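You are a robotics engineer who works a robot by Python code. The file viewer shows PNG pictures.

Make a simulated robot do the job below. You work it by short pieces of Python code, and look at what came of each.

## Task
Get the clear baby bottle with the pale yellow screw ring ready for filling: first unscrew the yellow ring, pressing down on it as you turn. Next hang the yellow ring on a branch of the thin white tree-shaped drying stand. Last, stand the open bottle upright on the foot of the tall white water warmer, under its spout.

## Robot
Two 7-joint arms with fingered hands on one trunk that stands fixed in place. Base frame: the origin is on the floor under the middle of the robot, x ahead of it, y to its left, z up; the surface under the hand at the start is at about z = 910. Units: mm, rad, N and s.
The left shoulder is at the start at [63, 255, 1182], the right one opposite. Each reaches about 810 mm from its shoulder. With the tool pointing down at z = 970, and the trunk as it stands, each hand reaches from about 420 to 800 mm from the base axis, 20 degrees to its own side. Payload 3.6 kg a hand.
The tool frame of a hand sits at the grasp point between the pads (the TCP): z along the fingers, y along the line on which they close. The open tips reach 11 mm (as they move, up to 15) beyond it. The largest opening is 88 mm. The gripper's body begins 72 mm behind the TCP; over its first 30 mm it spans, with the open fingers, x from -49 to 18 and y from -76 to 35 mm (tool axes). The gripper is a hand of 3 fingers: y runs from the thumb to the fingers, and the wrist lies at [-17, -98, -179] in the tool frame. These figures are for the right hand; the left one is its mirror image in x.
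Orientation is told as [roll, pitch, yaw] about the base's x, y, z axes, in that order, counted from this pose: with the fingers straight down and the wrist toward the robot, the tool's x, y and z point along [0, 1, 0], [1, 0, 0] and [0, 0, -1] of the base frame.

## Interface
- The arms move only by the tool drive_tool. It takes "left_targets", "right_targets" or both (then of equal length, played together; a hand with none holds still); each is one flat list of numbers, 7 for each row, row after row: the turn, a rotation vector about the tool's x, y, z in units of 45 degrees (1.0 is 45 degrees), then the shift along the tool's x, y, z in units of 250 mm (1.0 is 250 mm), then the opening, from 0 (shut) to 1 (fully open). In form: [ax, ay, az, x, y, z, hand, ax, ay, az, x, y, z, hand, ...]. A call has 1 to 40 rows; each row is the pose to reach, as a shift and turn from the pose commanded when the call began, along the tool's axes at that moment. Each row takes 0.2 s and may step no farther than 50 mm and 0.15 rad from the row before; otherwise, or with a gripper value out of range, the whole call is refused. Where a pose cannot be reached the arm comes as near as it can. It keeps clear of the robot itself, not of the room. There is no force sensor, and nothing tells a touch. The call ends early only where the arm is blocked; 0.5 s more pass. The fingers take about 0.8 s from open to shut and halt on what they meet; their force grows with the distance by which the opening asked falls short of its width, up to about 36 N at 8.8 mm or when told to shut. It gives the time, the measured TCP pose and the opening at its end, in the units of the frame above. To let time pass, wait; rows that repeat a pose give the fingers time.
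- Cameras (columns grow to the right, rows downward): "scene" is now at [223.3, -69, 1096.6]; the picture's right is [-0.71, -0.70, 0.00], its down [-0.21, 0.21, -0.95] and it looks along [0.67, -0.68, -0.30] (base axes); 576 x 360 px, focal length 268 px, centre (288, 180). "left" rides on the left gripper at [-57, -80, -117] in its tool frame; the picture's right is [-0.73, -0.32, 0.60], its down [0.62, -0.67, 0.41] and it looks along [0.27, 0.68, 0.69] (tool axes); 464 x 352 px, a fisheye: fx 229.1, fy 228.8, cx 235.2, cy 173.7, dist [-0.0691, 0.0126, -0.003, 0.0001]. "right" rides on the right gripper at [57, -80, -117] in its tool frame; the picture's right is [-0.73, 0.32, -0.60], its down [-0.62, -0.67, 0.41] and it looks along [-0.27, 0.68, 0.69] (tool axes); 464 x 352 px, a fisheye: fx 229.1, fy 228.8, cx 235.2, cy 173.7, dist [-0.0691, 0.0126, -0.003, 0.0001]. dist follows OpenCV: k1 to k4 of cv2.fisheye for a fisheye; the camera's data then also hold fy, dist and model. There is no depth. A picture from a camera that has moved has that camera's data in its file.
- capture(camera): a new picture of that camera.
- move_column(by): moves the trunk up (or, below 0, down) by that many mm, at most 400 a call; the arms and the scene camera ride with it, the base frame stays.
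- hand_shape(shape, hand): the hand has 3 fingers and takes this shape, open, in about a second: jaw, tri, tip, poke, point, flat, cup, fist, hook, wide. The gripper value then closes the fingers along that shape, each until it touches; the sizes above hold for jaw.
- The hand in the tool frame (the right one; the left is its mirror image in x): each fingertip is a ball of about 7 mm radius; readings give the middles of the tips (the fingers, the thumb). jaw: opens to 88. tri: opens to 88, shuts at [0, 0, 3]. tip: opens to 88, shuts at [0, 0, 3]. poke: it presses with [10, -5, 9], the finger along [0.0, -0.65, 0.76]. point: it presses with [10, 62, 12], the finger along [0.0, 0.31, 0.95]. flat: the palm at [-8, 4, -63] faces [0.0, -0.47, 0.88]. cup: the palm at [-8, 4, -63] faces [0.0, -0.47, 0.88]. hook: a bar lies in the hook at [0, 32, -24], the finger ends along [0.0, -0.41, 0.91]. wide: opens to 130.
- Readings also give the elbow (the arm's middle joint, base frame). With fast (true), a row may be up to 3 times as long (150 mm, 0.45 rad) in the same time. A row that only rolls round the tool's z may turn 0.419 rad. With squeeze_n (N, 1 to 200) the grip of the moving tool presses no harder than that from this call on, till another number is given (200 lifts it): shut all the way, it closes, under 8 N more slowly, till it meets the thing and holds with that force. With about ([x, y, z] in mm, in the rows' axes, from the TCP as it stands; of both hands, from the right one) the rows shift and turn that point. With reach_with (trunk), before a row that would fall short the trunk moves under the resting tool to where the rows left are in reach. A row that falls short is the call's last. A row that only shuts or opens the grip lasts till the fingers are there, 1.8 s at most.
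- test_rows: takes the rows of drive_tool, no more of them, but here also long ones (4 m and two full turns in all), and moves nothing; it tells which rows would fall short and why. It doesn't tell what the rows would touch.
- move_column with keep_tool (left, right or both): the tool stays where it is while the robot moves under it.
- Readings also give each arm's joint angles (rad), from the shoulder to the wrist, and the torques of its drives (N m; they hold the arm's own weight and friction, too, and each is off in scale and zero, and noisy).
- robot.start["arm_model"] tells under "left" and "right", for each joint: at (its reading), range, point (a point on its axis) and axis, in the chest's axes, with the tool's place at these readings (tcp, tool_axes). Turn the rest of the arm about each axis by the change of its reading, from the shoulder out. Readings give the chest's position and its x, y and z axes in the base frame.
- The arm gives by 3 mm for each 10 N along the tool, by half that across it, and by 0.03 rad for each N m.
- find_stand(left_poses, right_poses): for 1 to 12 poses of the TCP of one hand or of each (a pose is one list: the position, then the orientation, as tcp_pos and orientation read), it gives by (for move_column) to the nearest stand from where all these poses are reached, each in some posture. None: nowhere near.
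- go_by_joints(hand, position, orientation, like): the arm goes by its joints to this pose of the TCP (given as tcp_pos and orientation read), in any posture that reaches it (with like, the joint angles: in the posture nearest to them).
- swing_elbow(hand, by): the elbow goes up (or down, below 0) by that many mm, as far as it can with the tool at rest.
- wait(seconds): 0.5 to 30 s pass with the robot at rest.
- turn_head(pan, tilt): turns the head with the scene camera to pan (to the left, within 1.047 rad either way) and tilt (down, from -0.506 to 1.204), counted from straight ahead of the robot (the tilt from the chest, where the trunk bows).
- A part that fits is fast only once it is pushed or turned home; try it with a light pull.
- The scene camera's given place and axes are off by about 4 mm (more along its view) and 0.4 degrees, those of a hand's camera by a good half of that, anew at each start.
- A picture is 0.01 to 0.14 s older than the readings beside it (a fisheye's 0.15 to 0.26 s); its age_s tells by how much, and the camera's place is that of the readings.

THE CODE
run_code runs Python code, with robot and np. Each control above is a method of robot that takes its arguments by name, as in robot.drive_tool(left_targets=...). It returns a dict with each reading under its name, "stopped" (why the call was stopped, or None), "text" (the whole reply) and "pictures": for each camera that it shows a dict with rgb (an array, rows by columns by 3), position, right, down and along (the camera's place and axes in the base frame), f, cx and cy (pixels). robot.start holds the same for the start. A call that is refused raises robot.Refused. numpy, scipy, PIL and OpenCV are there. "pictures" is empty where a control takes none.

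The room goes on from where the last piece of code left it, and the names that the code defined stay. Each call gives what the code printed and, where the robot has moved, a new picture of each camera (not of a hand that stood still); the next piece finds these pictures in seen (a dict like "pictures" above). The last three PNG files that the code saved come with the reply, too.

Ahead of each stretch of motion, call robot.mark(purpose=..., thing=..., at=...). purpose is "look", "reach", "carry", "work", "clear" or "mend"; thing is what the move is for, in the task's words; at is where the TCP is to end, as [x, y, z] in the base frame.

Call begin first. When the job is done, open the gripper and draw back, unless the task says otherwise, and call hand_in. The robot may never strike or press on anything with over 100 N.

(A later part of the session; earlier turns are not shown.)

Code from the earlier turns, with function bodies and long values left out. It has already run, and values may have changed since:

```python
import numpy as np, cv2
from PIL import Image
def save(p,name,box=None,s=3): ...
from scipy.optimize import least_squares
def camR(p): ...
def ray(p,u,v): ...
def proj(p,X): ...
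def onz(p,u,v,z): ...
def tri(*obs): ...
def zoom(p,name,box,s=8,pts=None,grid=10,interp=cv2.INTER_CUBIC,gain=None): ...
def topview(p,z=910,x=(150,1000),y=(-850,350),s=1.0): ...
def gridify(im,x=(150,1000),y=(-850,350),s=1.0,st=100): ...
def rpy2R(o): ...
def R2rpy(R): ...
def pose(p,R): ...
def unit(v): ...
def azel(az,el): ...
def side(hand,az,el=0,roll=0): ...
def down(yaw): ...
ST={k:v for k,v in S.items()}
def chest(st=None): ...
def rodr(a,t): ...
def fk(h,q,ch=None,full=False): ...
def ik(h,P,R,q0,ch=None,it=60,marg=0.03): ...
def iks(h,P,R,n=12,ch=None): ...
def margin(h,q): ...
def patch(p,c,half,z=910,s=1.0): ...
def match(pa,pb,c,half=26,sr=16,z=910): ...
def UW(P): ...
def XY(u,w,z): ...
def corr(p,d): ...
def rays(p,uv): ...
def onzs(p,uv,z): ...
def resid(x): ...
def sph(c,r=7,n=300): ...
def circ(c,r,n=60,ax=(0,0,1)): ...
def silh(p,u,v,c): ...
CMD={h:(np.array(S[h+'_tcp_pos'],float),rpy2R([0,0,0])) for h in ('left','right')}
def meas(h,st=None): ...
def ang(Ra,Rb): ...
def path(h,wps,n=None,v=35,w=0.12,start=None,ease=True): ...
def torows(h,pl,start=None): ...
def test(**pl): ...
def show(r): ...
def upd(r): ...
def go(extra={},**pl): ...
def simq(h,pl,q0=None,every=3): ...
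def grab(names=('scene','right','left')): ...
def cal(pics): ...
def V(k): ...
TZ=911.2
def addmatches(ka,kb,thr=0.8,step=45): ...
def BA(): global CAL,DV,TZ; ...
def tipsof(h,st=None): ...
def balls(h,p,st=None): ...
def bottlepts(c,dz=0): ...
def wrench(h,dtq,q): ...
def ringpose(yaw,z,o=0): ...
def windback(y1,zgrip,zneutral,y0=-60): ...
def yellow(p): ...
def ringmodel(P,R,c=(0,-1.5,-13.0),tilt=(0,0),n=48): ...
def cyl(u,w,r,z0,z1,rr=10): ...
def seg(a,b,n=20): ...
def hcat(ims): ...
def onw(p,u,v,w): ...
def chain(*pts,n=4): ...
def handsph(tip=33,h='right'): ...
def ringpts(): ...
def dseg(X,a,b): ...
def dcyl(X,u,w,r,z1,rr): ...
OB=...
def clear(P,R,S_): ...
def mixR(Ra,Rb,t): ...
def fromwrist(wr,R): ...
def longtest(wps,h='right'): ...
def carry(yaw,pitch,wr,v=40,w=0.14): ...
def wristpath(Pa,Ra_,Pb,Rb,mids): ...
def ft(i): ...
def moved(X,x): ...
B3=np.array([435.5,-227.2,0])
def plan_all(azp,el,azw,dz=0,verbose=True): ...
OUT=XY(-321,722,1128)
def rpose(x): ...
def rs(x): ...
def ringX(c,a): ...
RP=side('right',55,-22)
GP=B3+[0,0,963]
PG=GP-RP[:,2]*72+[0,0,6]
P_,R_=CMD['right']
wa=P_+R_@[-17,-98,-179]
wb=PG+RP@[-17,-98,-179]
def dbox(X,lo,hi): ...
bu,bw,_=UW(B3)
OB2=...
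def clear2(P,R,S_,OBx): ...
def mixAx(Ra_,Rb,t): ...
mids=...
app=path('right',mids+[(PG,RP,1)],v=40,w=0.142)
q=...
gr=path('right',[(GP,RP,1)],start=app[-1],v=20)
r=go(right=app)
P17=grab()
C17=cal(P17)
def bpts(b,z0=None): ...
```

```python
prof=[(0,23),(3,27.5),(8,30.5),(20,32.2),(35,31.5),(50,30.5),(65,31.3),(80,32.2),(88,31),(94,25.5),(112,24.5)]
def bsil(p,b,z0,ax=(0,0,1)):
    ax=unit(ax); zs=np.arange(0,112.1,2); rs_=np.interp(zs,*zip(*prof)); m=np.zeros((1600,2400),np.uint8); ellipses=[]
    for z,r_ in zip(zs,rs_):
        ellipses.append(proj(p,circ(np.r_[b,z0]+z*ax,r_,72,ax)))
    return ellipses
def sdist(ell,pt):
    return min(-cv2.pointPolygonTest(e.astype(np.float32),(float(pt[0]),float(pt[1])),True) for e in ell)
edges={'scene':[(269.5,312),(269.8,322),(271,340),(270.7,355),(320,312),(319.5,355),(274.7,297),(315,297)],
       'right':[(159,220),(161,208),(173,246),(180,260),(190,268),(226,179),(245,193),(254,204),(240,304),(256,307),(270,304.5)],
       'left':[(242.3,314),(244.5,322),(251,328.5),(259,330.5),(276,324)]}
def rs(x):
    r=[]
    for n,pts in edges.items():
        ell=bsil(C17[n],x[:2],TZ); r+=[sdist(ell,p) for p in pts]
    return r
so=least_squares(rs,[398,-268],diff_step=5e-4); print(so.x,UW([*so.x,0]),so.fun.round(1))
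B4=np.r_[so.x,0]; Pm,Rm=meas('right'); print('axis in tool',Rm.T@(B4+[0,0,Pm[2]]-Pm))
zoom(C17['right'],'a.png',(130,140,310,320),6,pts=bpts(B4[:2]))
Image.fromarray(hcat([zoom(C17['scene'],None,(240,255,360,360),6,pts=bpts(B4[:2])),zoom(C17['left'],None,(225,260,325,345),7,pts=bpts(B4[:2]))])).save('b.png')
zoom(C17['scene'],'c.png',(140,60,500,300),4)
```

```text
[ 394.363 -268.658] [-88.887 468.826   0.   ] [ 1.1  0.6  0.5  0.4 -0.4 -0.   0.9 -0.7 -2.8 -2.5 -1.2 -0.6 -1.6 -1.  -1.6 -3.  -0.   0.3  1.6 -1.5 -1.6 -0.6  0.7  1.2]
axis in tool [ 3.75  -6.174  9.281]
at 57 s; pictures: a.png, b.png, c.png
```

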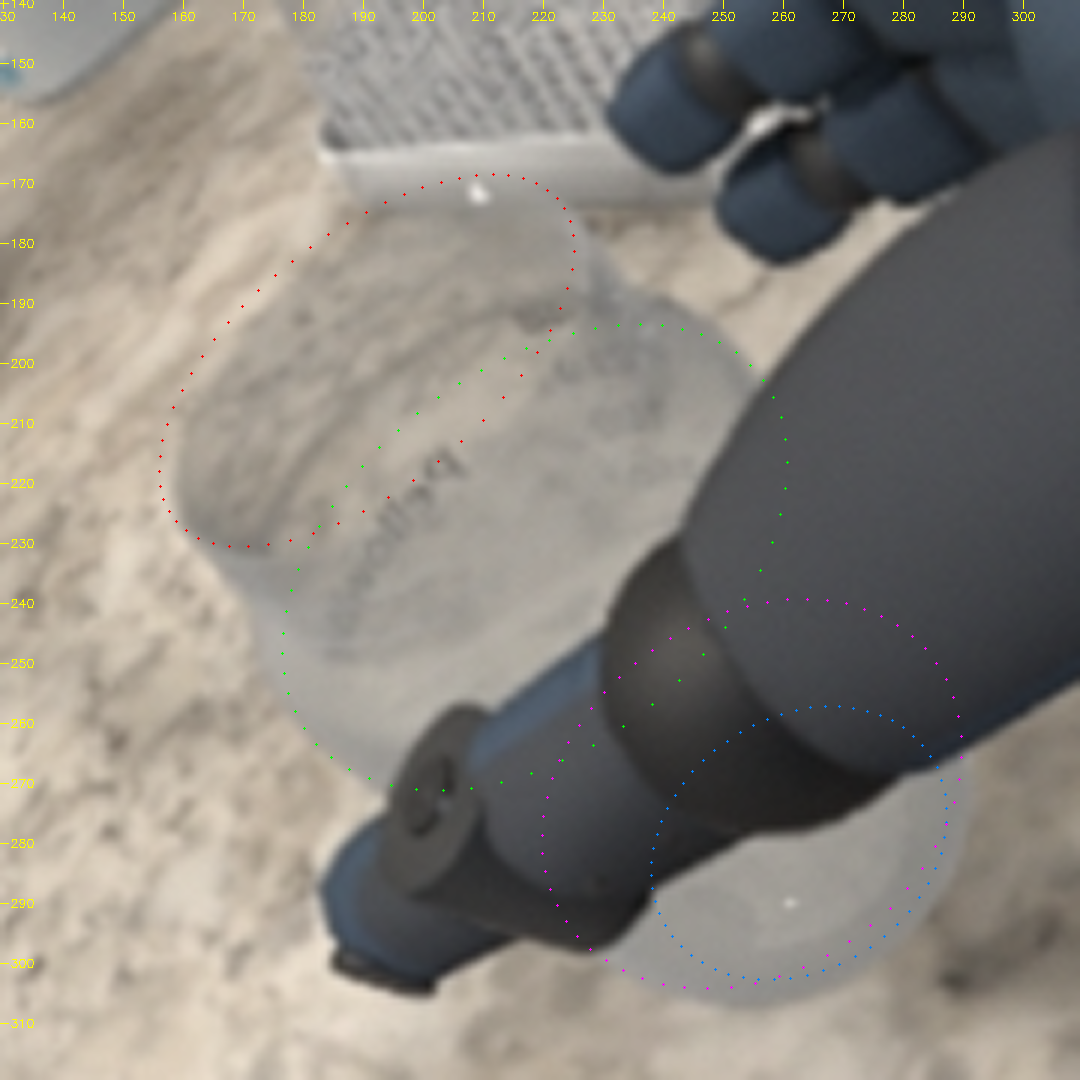

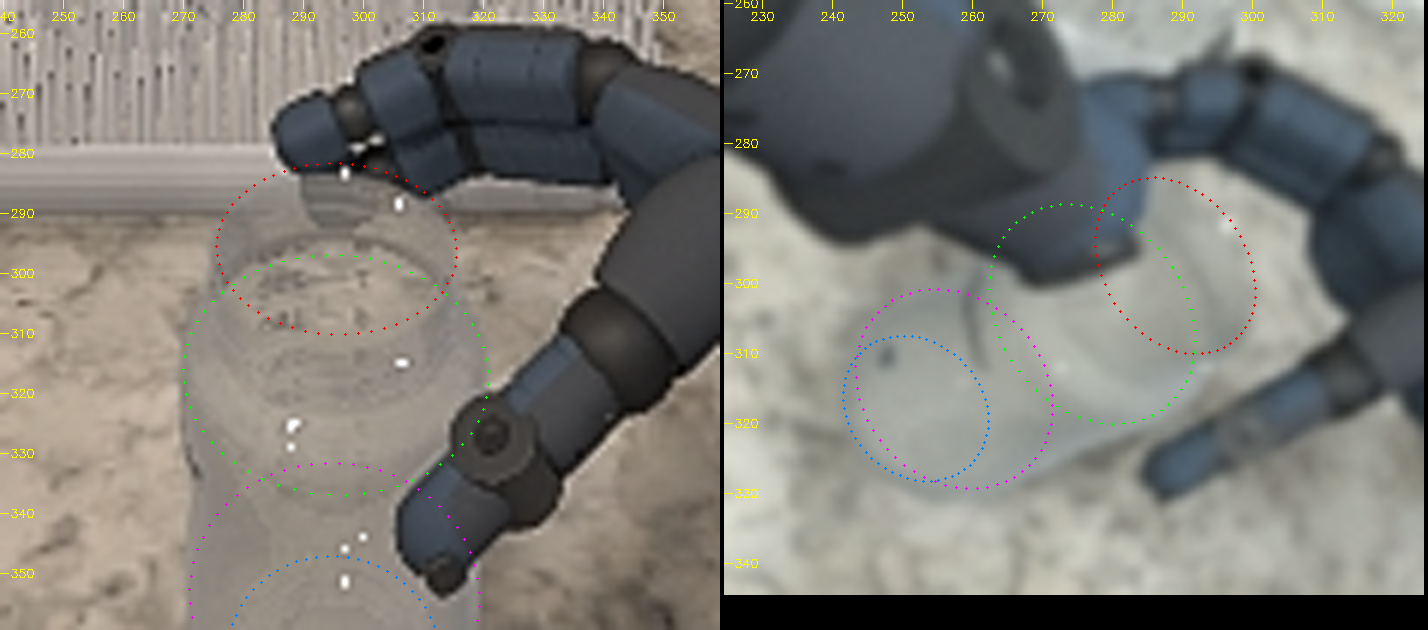

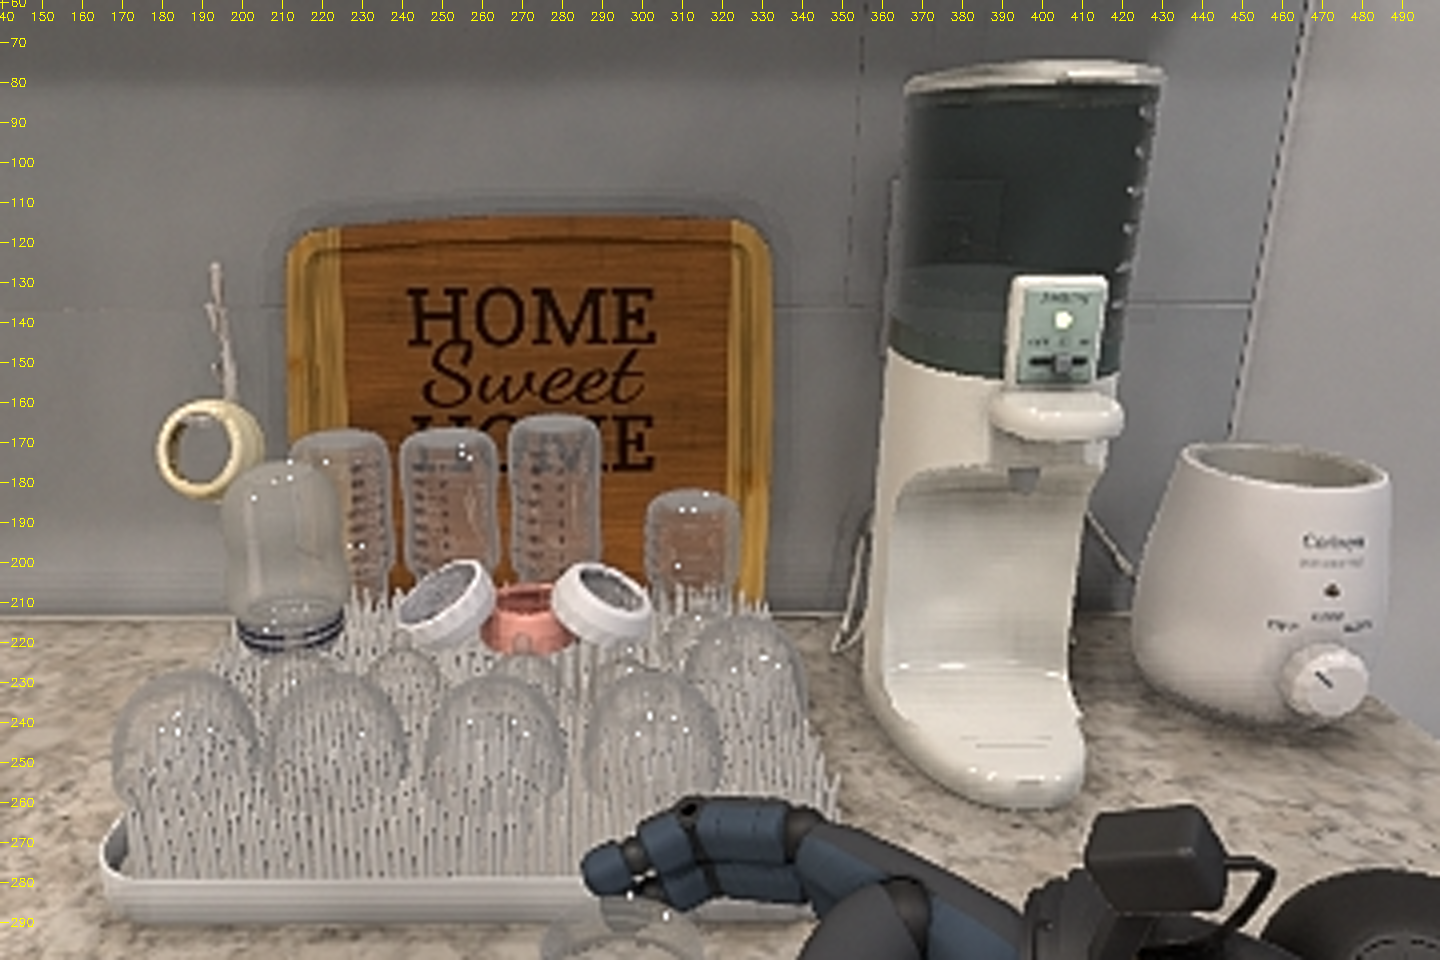

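```python
CMD['right']=(meas('right')[0],CMD['right'][1])
B4=np.array([394.8,-269.2,0]); GP=B4+1.5*RP[:,1]+[0,0,963]
gr=path('right',[(GP,RP,1)],n=4)
bu,bw,_=UW(B4)
print([list(clear2(p,R,handsph(51),OB2).values())[:3] for p,R,o in gr])
robot.mark(purpose='reach',thing='open baby bottle',at=[float(a) for a in GP])
r=go(right=gr+[(GP,RP,0)],extra=dict(squeeze_n=20))
print(r['right_fingertips'])
P18=grab(); C18=cal(P18)
zoom(C18['right'],'a.png',(90,90,310,320),5,pts=bpts(B4[:2]))
Image.fromarray(hcat([zoom(C18['scene'],None,(240,255,360,360),6,pts=bpts(B4[:2])),zoom(C18['left'],None,(225,260,325,345),7,pts=bpts(B4[:2]))])).save('b.png')
```

```text
[[9, 65, 62], [10, 67, 51], [11, 69, 40], [11, 70, 34]]
left [ 481.8  -92.2 1188.5] err [0.4 0.3 0.2] [ 0.1 -0.1 -0.1] open 87.8 
   q [0.836, 0.26, -0.845, 1.674, 1.171, -0.74, 1.012] elb [266.6, 314.1, 1130.2] 
   tq [17.76, -2.05, 1.82, 3.01, 0.15, 0.15, -0.1]
right [ 397.4 -270.2  962.1] err [ 1.4 -0.1 -0.9] [-0.2  0.   0. ] open 61.9 
   q [-0.4, 0.222, 0.169, 1.965, 1.11, -0.45, 0.435] elb [-68.0, -327.5, 1047.4] 
   tq [-0.48, 3.11, 1.32, 4.6, 0.46, 0.6, -0.14]
t 60.0 stopped None chest [14.7, -0.8, 1333.1]
[[9.8, 30.1, 3.9], [-10.7, 29.8, 4.6], [0.2, -49.6, 2.0]]
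at 60 s; pictures: scene, right, a.png, b.png
```

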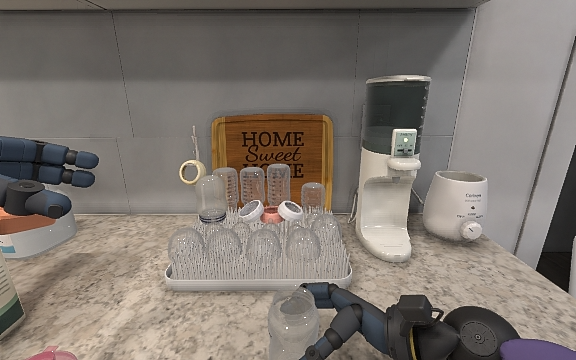

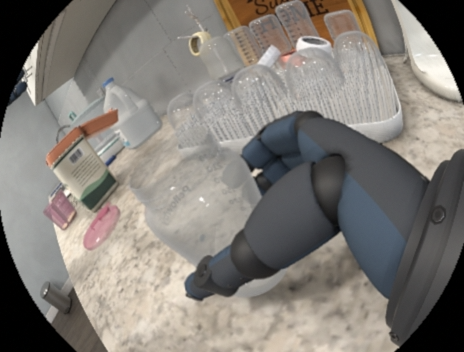

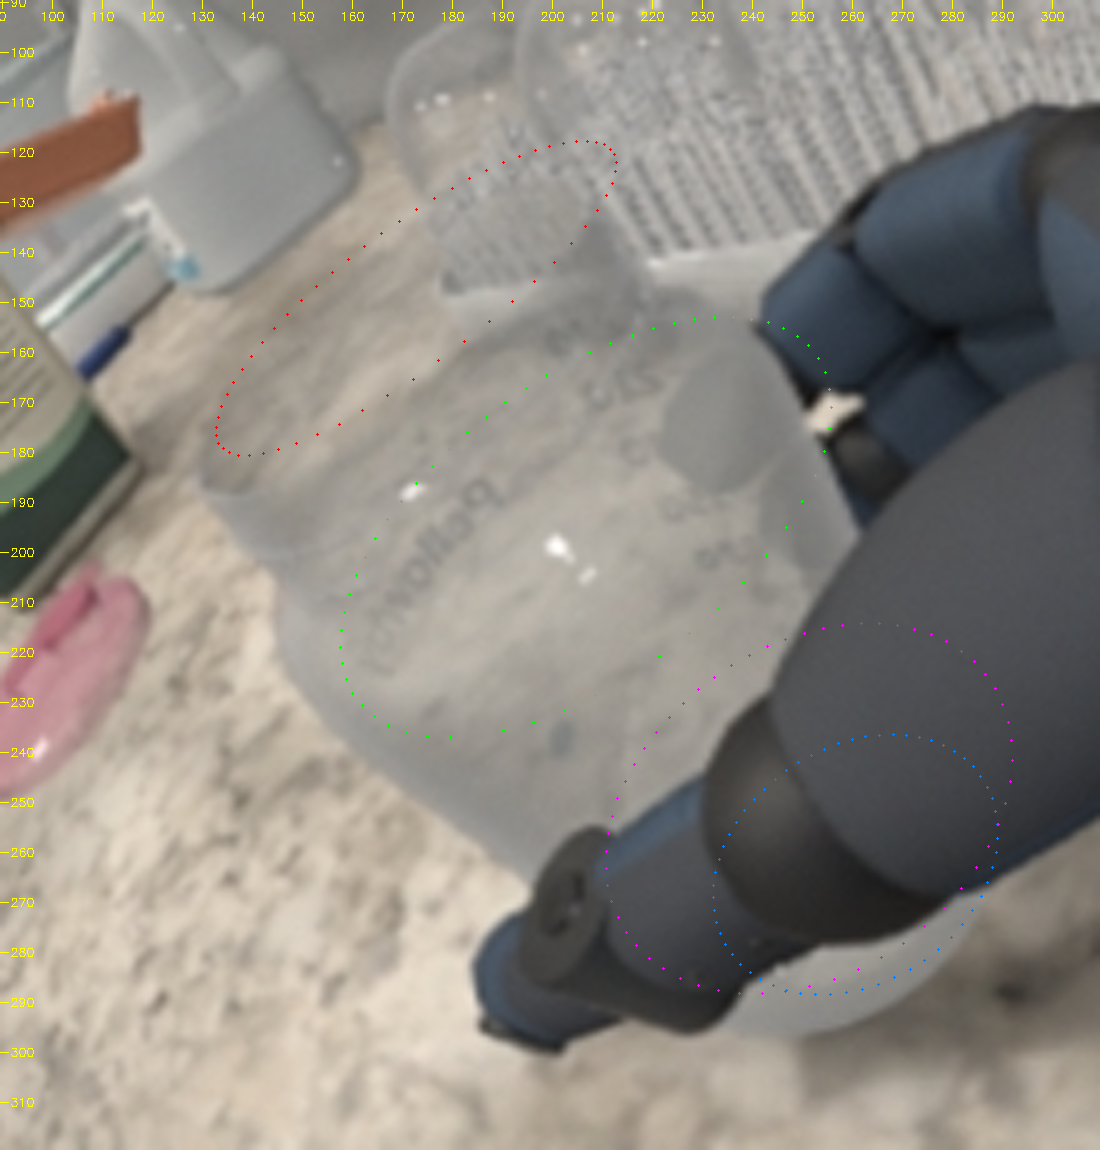

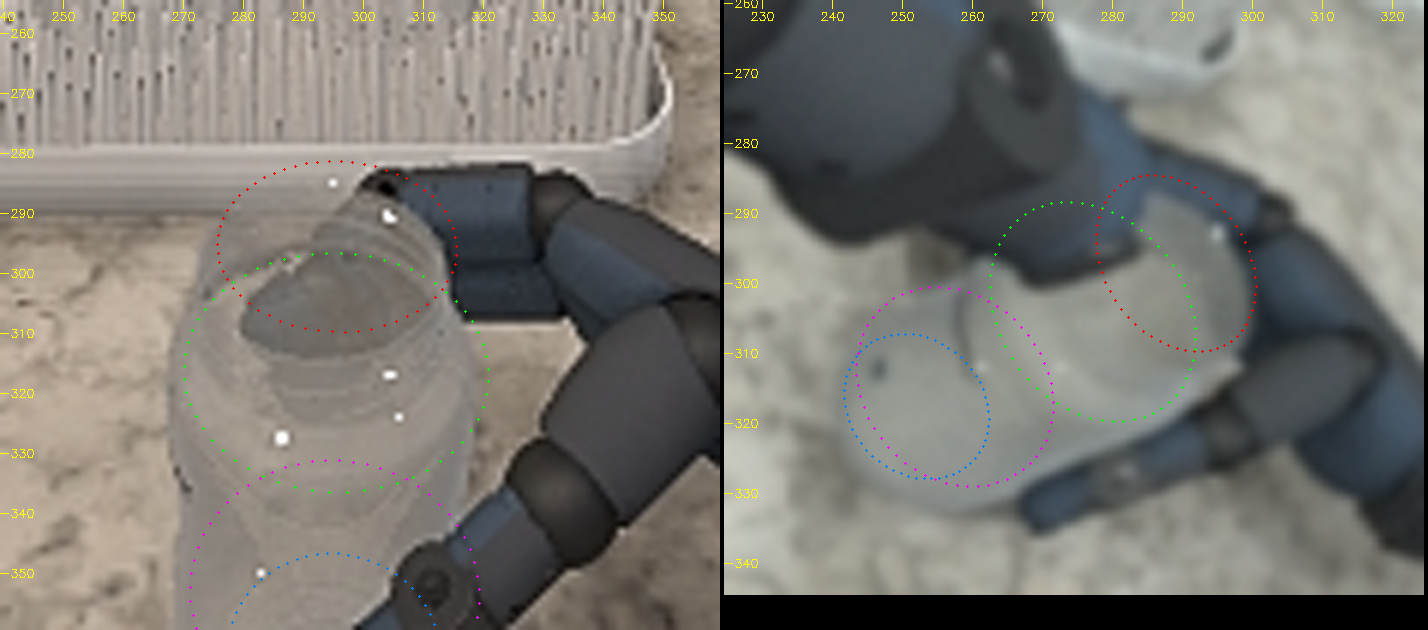

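```python
r=robot.capture(camera='right'); print(r['text'])
```

```text
taken
at 60 s; pictures: none, as the robot has not moved
```

```python
r=robot.wait(seconds=0.5); upd(r); show(r); print(r['right_fingertips'])
P18=grab(); C18=cal(P18)
Pm,Rm=meas('right')
b5=(Pm+Rm@[0,-6,0])[:2]
zoom(C18['right'],'a.png',(90,90,310,320),5,pts=bpts(b5)+[balls('right',C18['right'])])
Image.fromarray(hcat([zoom(C18['scene'],None,(240,255,360,360),6,pts=bpts(b5)),zoom(C18['left'],None,(225,260,325,345),7,pts=bpts(b5))])).save('b.png')
```

```text
left [ 481.7  -92.2 1188.6] err [0.3 0.3 0.3] [ 0.1 -0.1 -0.1] open 87.8 
   q [0.836, 0.26, -0.845, 1.674, 1.171, -0.74, 1.012] elb [266.6, 314.1, 1130.2] 
   tq [16.96, -2.12, 1.97, 2.35, 0.14, 0.22, -0.03]
right [ 397.  -270.2  962.2] err [ 1.  -0.1 -0.8] [-0.2  0.   0. ] open 60.6 
   q [-0.401, 0.222, 0.171, 1.965, 1.11, -0.45, 0.435] elb [-68.0, -327.5, 1047.4] 
   tq [-0.16, 3.23, 1.81, 4.05, 0.36, 0.46, -0.12]
t 60.5 stopped None chest [14.5, -0.8, 1333.1]
[[9.8, 30.1, 3.9], [-10.7, 29.8, 4.6], [1.8, -42.8, 3.5]]
at 61 s; pictures: scene, a.png, b.png
```

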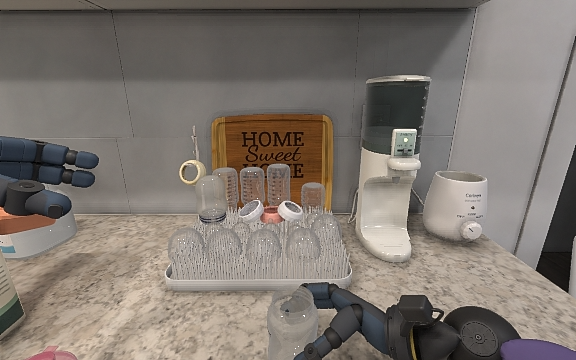

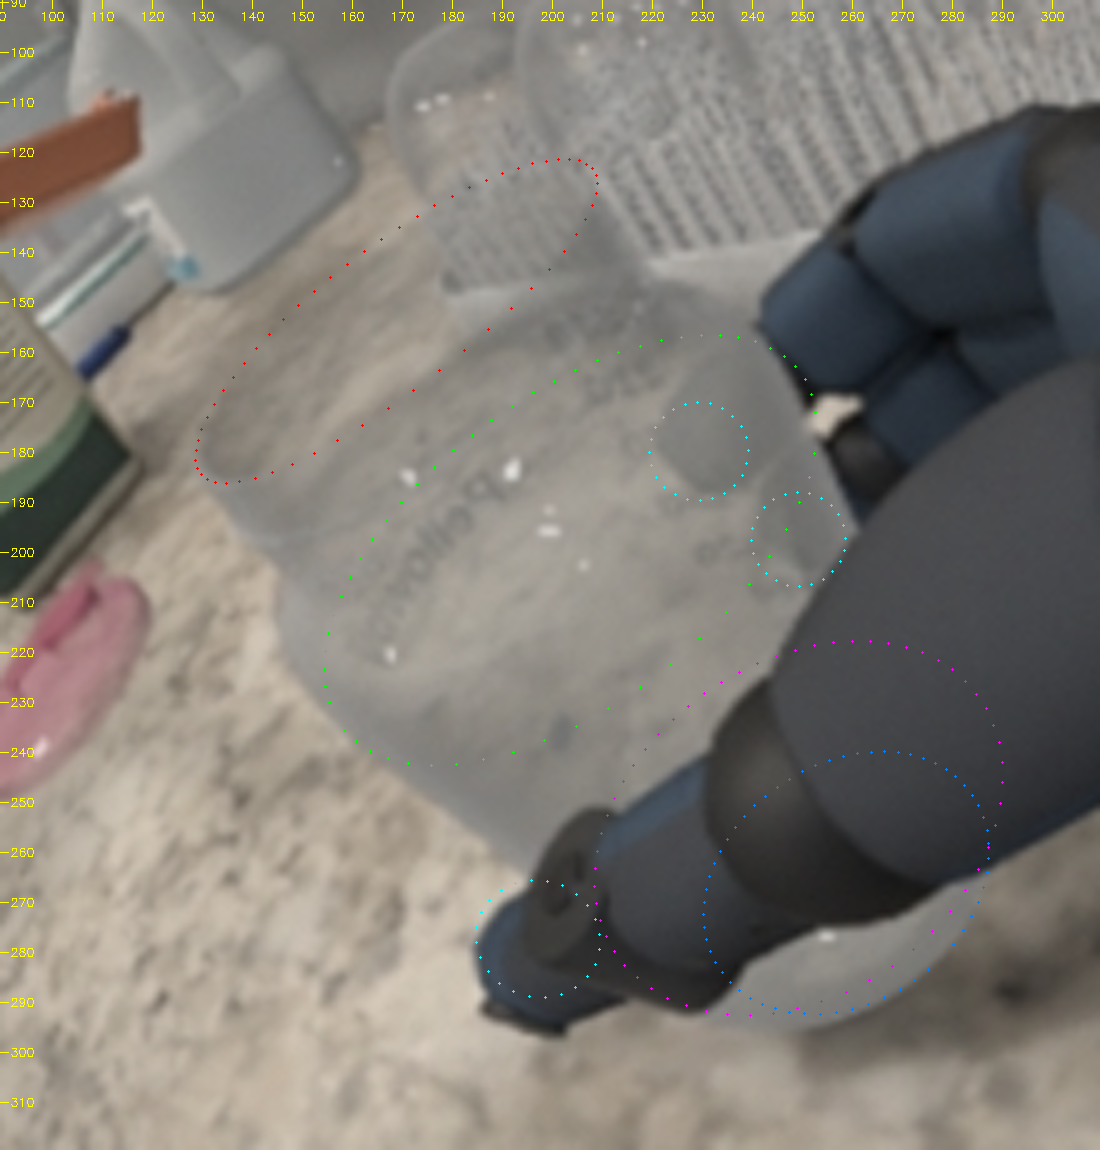

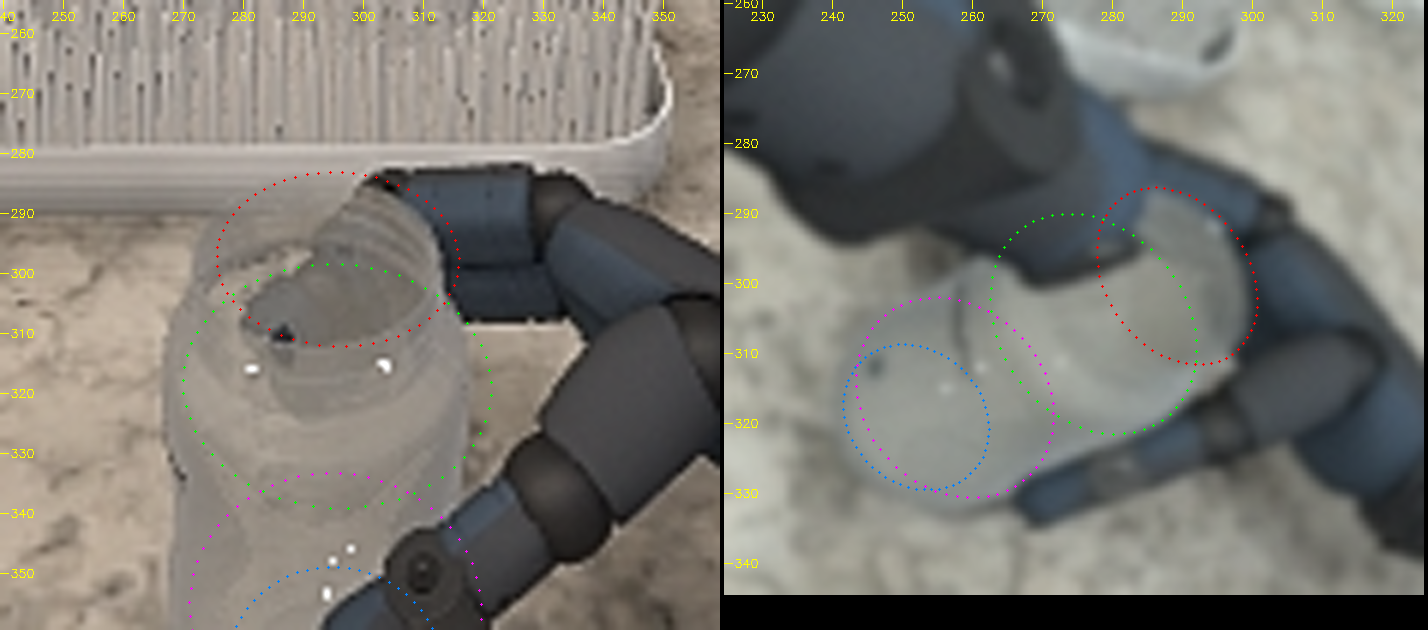

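```python
CMD['right']=(meas('right')[0],CMD['right'][1])
BT=np.array([1,-6.5,3.5]); Pc=CMD['right'][0]; HB=(Pc+RP@BT)[2]-TZ; print('grip height',HB)
def bpose(u,w,zbase,az): R=side('right',az,-22); return (XY(u,w,zbase+HB)-R@BT,R,0)
u0,w0,_=UW(Pc+RP@BT)
ca=path('right',[bpose(u0+6,w0,TZ+25,53),bpose(10,495,955,24),bpose(108,570,952,-8),bpose(134,660,948,-22)],v=32,w=0.12)
fin=path('right',[bpose(135.3,751,946,-22),bpose(135.3,751,936,-22)],start=ca[-1],v=22)
OB3={'rack':OB2['rack'],'counter':OB2['counter'],'foot':lambda X:dbox(X,(80,697,900),(190,900,936)),'back':lambda X:dbox(X,(78,803,900),(192,900,1300)),'head':lambda X:dbox(X,(78,735,1077),(192,900,1300)),'bar':lambda X:dbox(X,(100,690,1115),(170,760,1200))}
q=np.array(ST['right_joint angles'])
for p,R,o in ca+fin:
    q,e=ik('right',p,R,q); pts=fk('right',q,full=True)[2]; bb=p+R@BT
    bs=np.array([np.r_[R.T@(bb+[0,0,dz]-p),32] for dz in (-20,0,30)])
    print(UW(bb).round(),round(e,3),round(margin('right',q),2),'elb',pts[3].round(),'hand',list(clear2(p,R,handsph(37),OB3).values()),'bottle',list(clear2(p,R,bs,OB3).values()))
print('open',clear2(p,R,handsph(51),OB3))
t=longtest(ca+fin); print(t, longtest(ca))
```

```text
grip height 51.03294118763131
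[-91. 465. 972.] 0.0 0.52 elb [ -71. -321. 1045.] hand [71, 43, 197, 293, 244, 229] bottle [113, 9, 257, 346, 295, 284]
[-86. 465. 987.] 0.0 0.45 elb [ -75. -311. 1044.] hand [71, 58, 200, 294, 240, 222] bottle [113, 24, 255, 344, 290, 276]
[-75. 466. 993.] 0.0 0.39 elb [ -86. -284. 1044.] hand [72, 65, 204, 291, 240, 218] bottle [112, 30, 249, 338, 282, 267]
[ -52.  471. 1000.] 0.0 0.33 elb [ -99. -253. 1048.] hand [71, 72, 194, 279, 225, 211] bottle [107, 37, 233, 324, 265, 247]
[ -24.  480. 1004.] 0.0 0.28 elb [-106. -228. 1053.] hand [68, 76, 179, 267, 208, 190] bottle [98, 41, 213, 307, 246, 225]
[   3.  491. 1006.] 0.0 0.2 elb [-105. -203. 1056.] hand [62, 77, 167, 255, 194, 173] bottle [87, 43, 193, 289, 226, 203]
[  25.  505. 1006.] 0.0 0.11 elb [ -93. -178. 1056.] hand [56, 77, 159, 246, 185, 160] bottle [73, 43, 174, 271, 208, 183]
[  48.  520. 1005.] 0.0 0.03 elb [ -75. -157. 1055.] hand [50, 77, 148, 237, 177, 151] bottle [58, 42, 155, 253, 189, 163]
[  71.  536. 1005.] 0.0 0.03 elb [ -67. -157. 1052.] hand [57, 76, 136, 224, 167, 144] bottle [46, 42, 136, 235, 171, 144]
[  93.  555. 1004.] 0.0 0.03 elb [ -53. -158. 1047.] hand [74, 75, 122, 209, 155, 136] bottle [41, 41, 118, 216, 153, 126]
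[ 113.  576. 1003.] 0.0 0.03 elb [ -32. -159. 1041.] hand [62, 74, 107, 192, 140, 126] bottle [44, 40, 98, 195, 133, 109]
[ 125.  605. 1001.] 0.0 0.03 elb [   7. -161. 1035.] hand [51, 73, 85, 166, 118, 112] bottle [48, 38, 71, 166, 106, 88]
[ 130.  631. 1000.] 0.0 0.04 elb [  44. -165. 1033.] hand [48, 72, 66, 142, 99, 102] bottle [53, 37, 47, 140, 82, 71]
[133. 650. 999.] 0.0 0.05 elb [  70. -168. 1035.] hand [48, 71, 55, 125, 87, 97] bottle [56, 36, 32, 121, 65, 62]
[134. 660. 999.] 0.0 0.05 elb [  84. -170. 1036.] hand [49, 71, 51, 116, 81, 93] bottle [57, 36, 25, 111, 57, 59]
[134. 672. 999.] 0.0 0.08 elb [  92. -178. 1035.] hand [49, 71, 47, 104, 74, 88] bottle [57, 36, 18, 99, 47, 56]
[134. 693. 999.] 0.0 0.13 elb [ 106. -194. 1035.] hand [49, 70, 45, 83, 62, 80] bottle [57, 36, 11, 78, 32, 54]
[135. 719. 999.] 0.0 0.19 elb [ 123. -213. 1037.] hand [49, 70, 45, 57, 50, 68] bottle [58, 36, 11, 52, 19, 54]
[135. 742. 998.] 0.0 0.25 elb [ 139. -230. 1040.] hand [50, 70, 45, 34, 42, 45] bottle [58, 35, 10, 29, 17, 55]
[135. 750. 998.] 0.0 0.26 elb [ 144. -236. 1042.] hand [50, 69, 44, 26, 39, 37] bottle [58, 35, 10, 21, 17, 55]
[135. 751. 995.] 0.0 0.27 elb [ 145. -236. 1042.] hand [50, 66, 41, 25, 41, 37] bottle [58, 32, 7, 20, 20, 58]
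[135. 751. 987.] 0.0 0.26 elb [ 145. -236. 1042.] hand [50, 59, 34, 25, 49, 39] bottle [58, 24, -1, 20, 28, 66]
open {'rack': 41, 'counter': 59, 'foot': 34, 'back': 19, 'head': 48, 'bar': 39}
every row is in reach every row is in reach
at 61 s; pictures: scene
```

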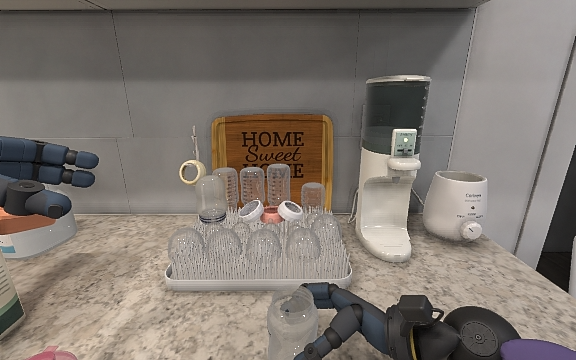

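```python
AZW=-19
ca=path('right',[bpose(u0+6,w0,TZ+25,54),bpose(10,495,955,33),bpose(108,570,952,2),bpose(134,660,948,AZW)],v=32,w=0.12)
fin=path('right',[bpose(135.3,751,946,AZW),bpose(135.3,751,936,AZW)],start=ca[-1],v=22)
t=longtest(ca+fin); print(t,[min(clear2(p,R,handsph(37),OB3).values()) for p,R,o in ca+fin])
if t.startswith('every'):
    robot.mark(purpose='carry',thing='open baby bottle to the foot of the water warmer',at=[float(a) for a in ca[-1][0]])
    r=go(right=ca); print(r['right_fingertips'])
    P19=grab(); C19=cal(P19); Pm,Rm=meas('right'); bb=Pm+Rm@BT; print(UW(bb))
    W=[np.array([XY(135.3,750.8,1077),[417.7,-608,1172]]),circ(XY(135.3,750.8,936),24)]
    zoom(C19['right'],'a.png',(40,20,340,330),4,pts=bpts(bb[:2],bb[2]-HB)[:3]+W)
    zoom(C19['scene'],'b.png',(335,130,475,310),7,pts=bpts(bb[:2],bb[2]-HB)[:3]+W)
```

```text
every row is in reach [43, 58, 66, 66, 57, 50, 44, 51, 70, 65, 54, 51, 50, 50, 47, 45, 45, 32, 24, 23, 23]
left [ 481.7  -92.5 1188.5] err [0.3 0.  0.2] [ 0.1 -0.1 -0.1] open 87.8 
   q [0.836, 0.262, -0.845, 1.676, 1.169, -0.742, 1.014] elb [266.6, 314.1, 1130.2] 
   tq [16.99, -1.45, 2.33, 2.86, 0.12, 0.19, -0.06]
right [ 366.5 -567.1  997.7] err [ 0.1 -0.7 -1.7] [0.1 0.3 0.1] open 58.5 
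   q [-0.305, 0.22, 0.386, 1.96, -0.702, -0.864, 2.426] elb [-41.2, -332.0, 1039.5] 
   tq [0.43, 5.58, 2.23, 4.64, -0.35, 0.48, -0.2]
t 65.8 stopped None chest [14.8, -1.2, 1333.0]
[[9.8, 29.1, 4.1], [-9.5, 28.7, 3.1], [-1.0, -43.9, 3.0]]
[134.417 660.547 997.299]
at 66 s; pictures: scene, right, a.png, b.png
```

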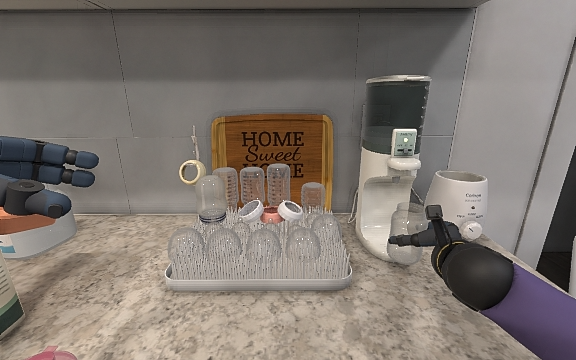

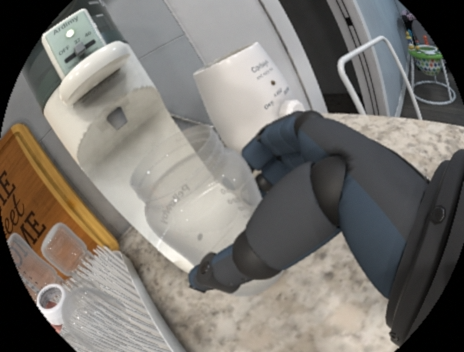

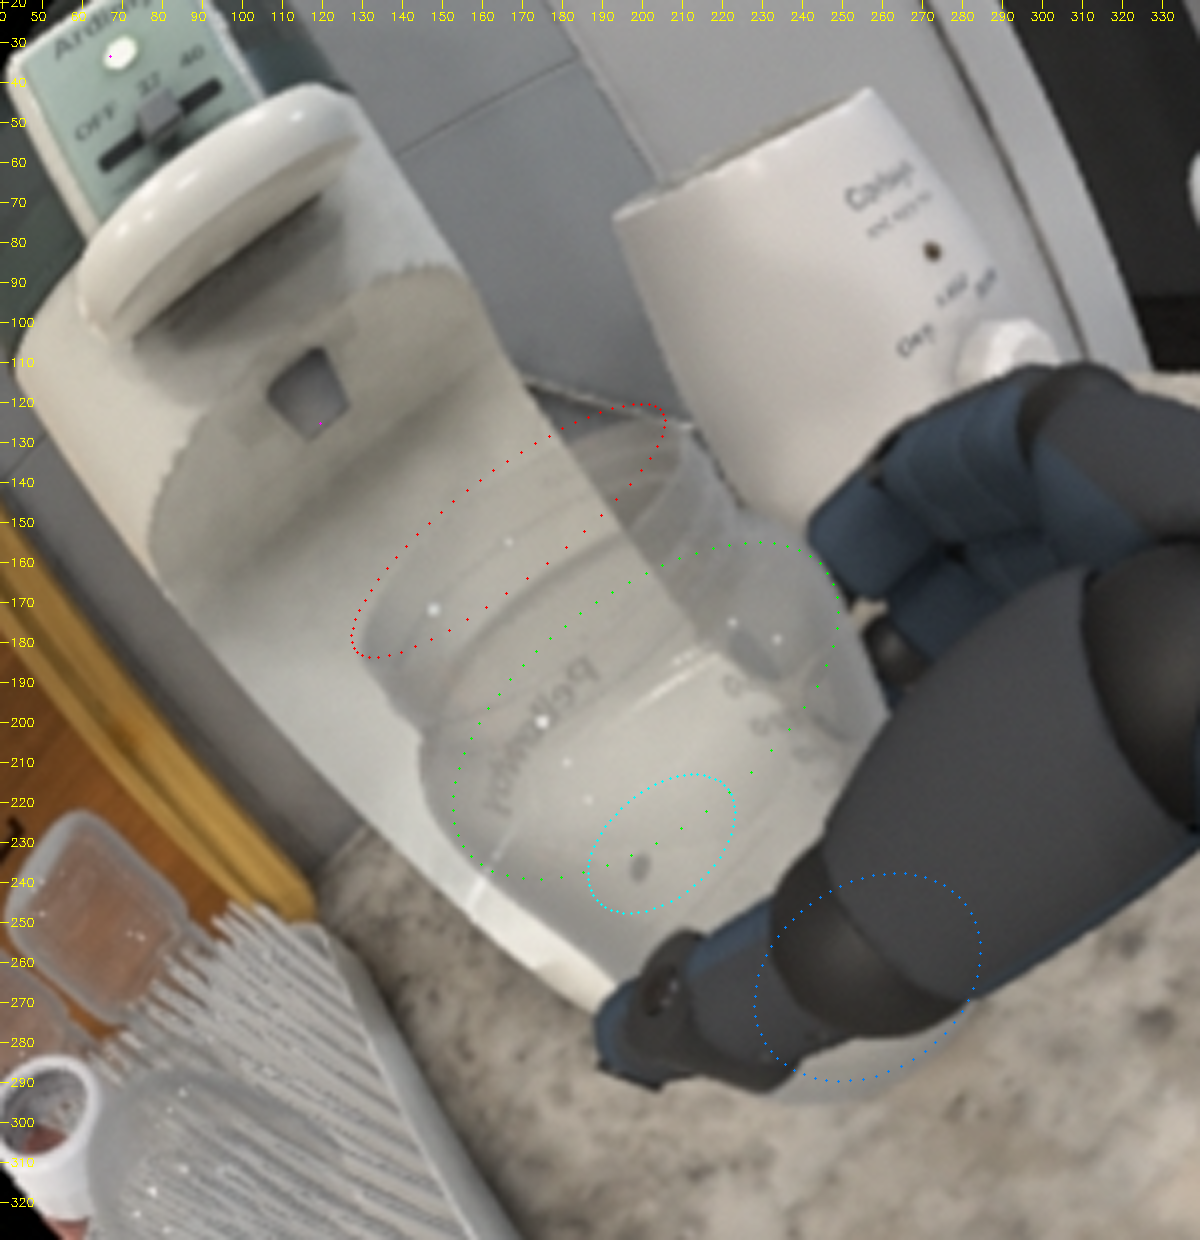

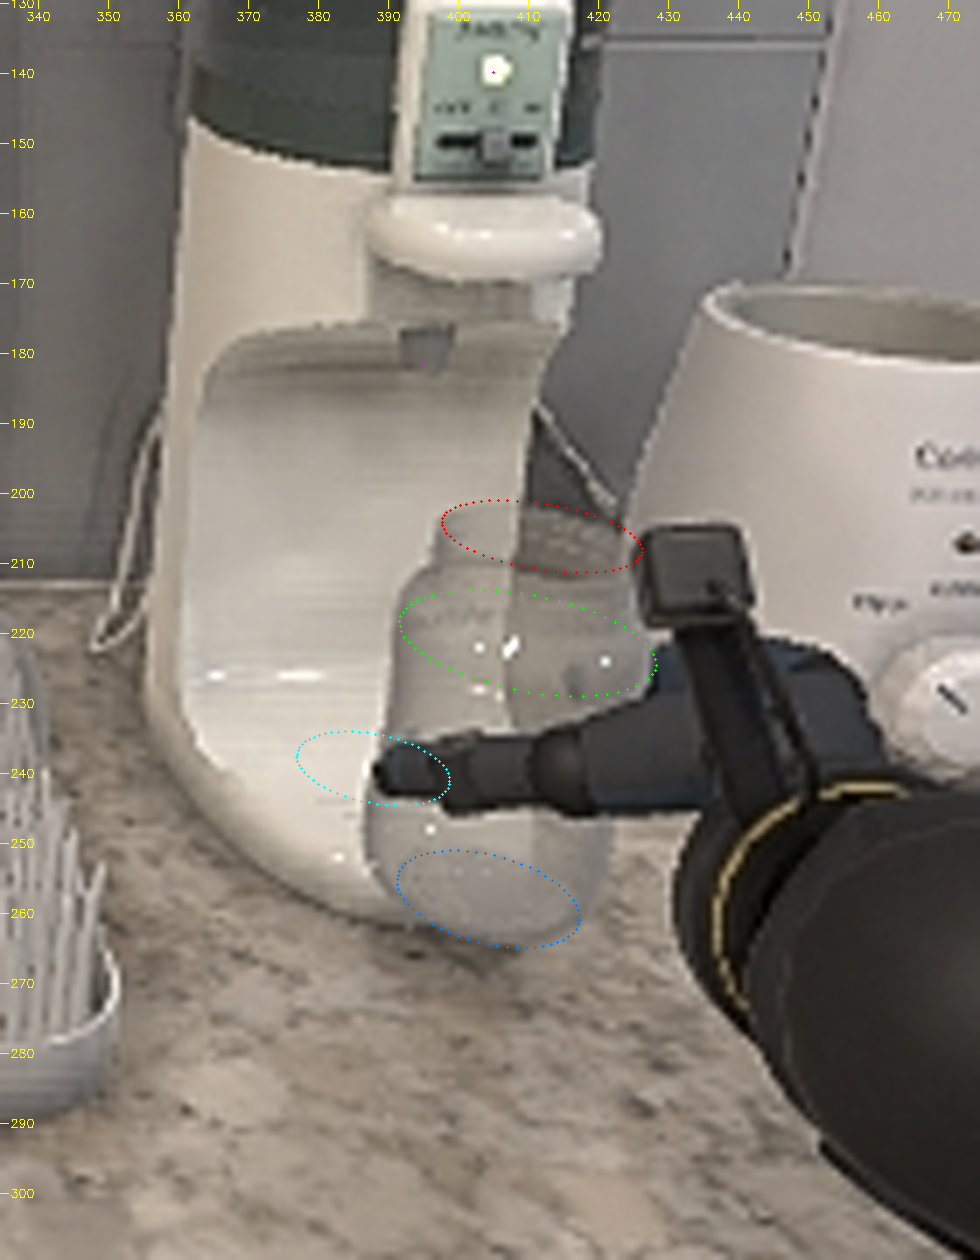

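```python
for a_,b_ in (((400,178.8),(383.3,245.4)),((419,178.8),(401,245.6))):
    X,e=tri((V('scene0'),*a_),(C17['scene'],*b_)); print(UW(X),e)
X,e=tri((V('scene0'),413.2,105.2),(V('right11'),77.3,313.2),(C19['right'],122,125.3),(C19['scene'],395,182.3)); print('spout',UW(X),e)
CMD['right']=(meas('right')[0],CMD['right'][1])
BT=np.array([1,-7.5,3.0])
fin=path('right',[bpose(135.5,700,949,AZW),bpose(135.8,745,947,AZW),bpose(135.8,751.5,942,AZW)],v=22)
fin+=[bpose(135.8,751.5,938,AZW),bpose(135.8,751.5,935,AZW)]
robot.mark(purpose='carry',thing='open baby bottle onto the foot of the water warmer, under its spout',at=[float(a) for a in fin[-1][0]])
tq=np.array(ST['right_joint torques'])
r=go(right=fin); print(r['right_fingertips'])
P20=grab(); C20=cal(P20); Pm,Rm=meas('right'); bb=Pm+Rm@BT; print(UW(bb),bb[2]-HB)
zoom(C20['right'],'a.png',(40,20,340,330),4,pts=bpts(bb[:2],bb[2]-HB)[:3]+W)
zoom(C20['scene'],'b.png',(335,130,475,290),7,pts=bpts(bb[:2],bb[2]-HB)[:3]+W)
```

```text
[117.309 726.363 934.23 ] [0.487 0.487]
[156.299 725.915 934.034] [0.185 0.185]
spout [ 135.933  750.409 1075.818] [0.804 0.648 1.102 0.352]
left [ 481.8  -92.6 1188.4] err [ 0.4 -0.1  0.1] [ 0.1 -0.1 -0.1] open 87.8 
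   q [0.836, 0.262, -0.845, 1.676, 1.169, -0.742, 1.016] elb [266.6, 314.1, 1130.2] 
   tq [17.88, -1.78, 2.21, 2.76, 0.07, 0.2, -0.01]
right [ 430.1 -632.5  988.3] err [0.2 1.  2.1] [0.1 0.2 0.2] open 59.3 
   q [-0.075, 0.367, 0.389, 1.621, -0.639, -0.766, 2.431] elb [26.1, -375.7, 1044.8] 
   tq [4.26, 7.94, 2.52, 4.09, -0.44, 0.54, -0.11]
t 68.0 stopped None chest [15.8, -0.9, 1332.4]
[[9.8, 29.1, 4.1], [-9.5, 28.7, 3.1], [-0.4, -44.1, 3.2]]
[134.996 750.892 988.094] 937.0615110348172
at 68 s; pictures: scene, right, a.png, b.png
```

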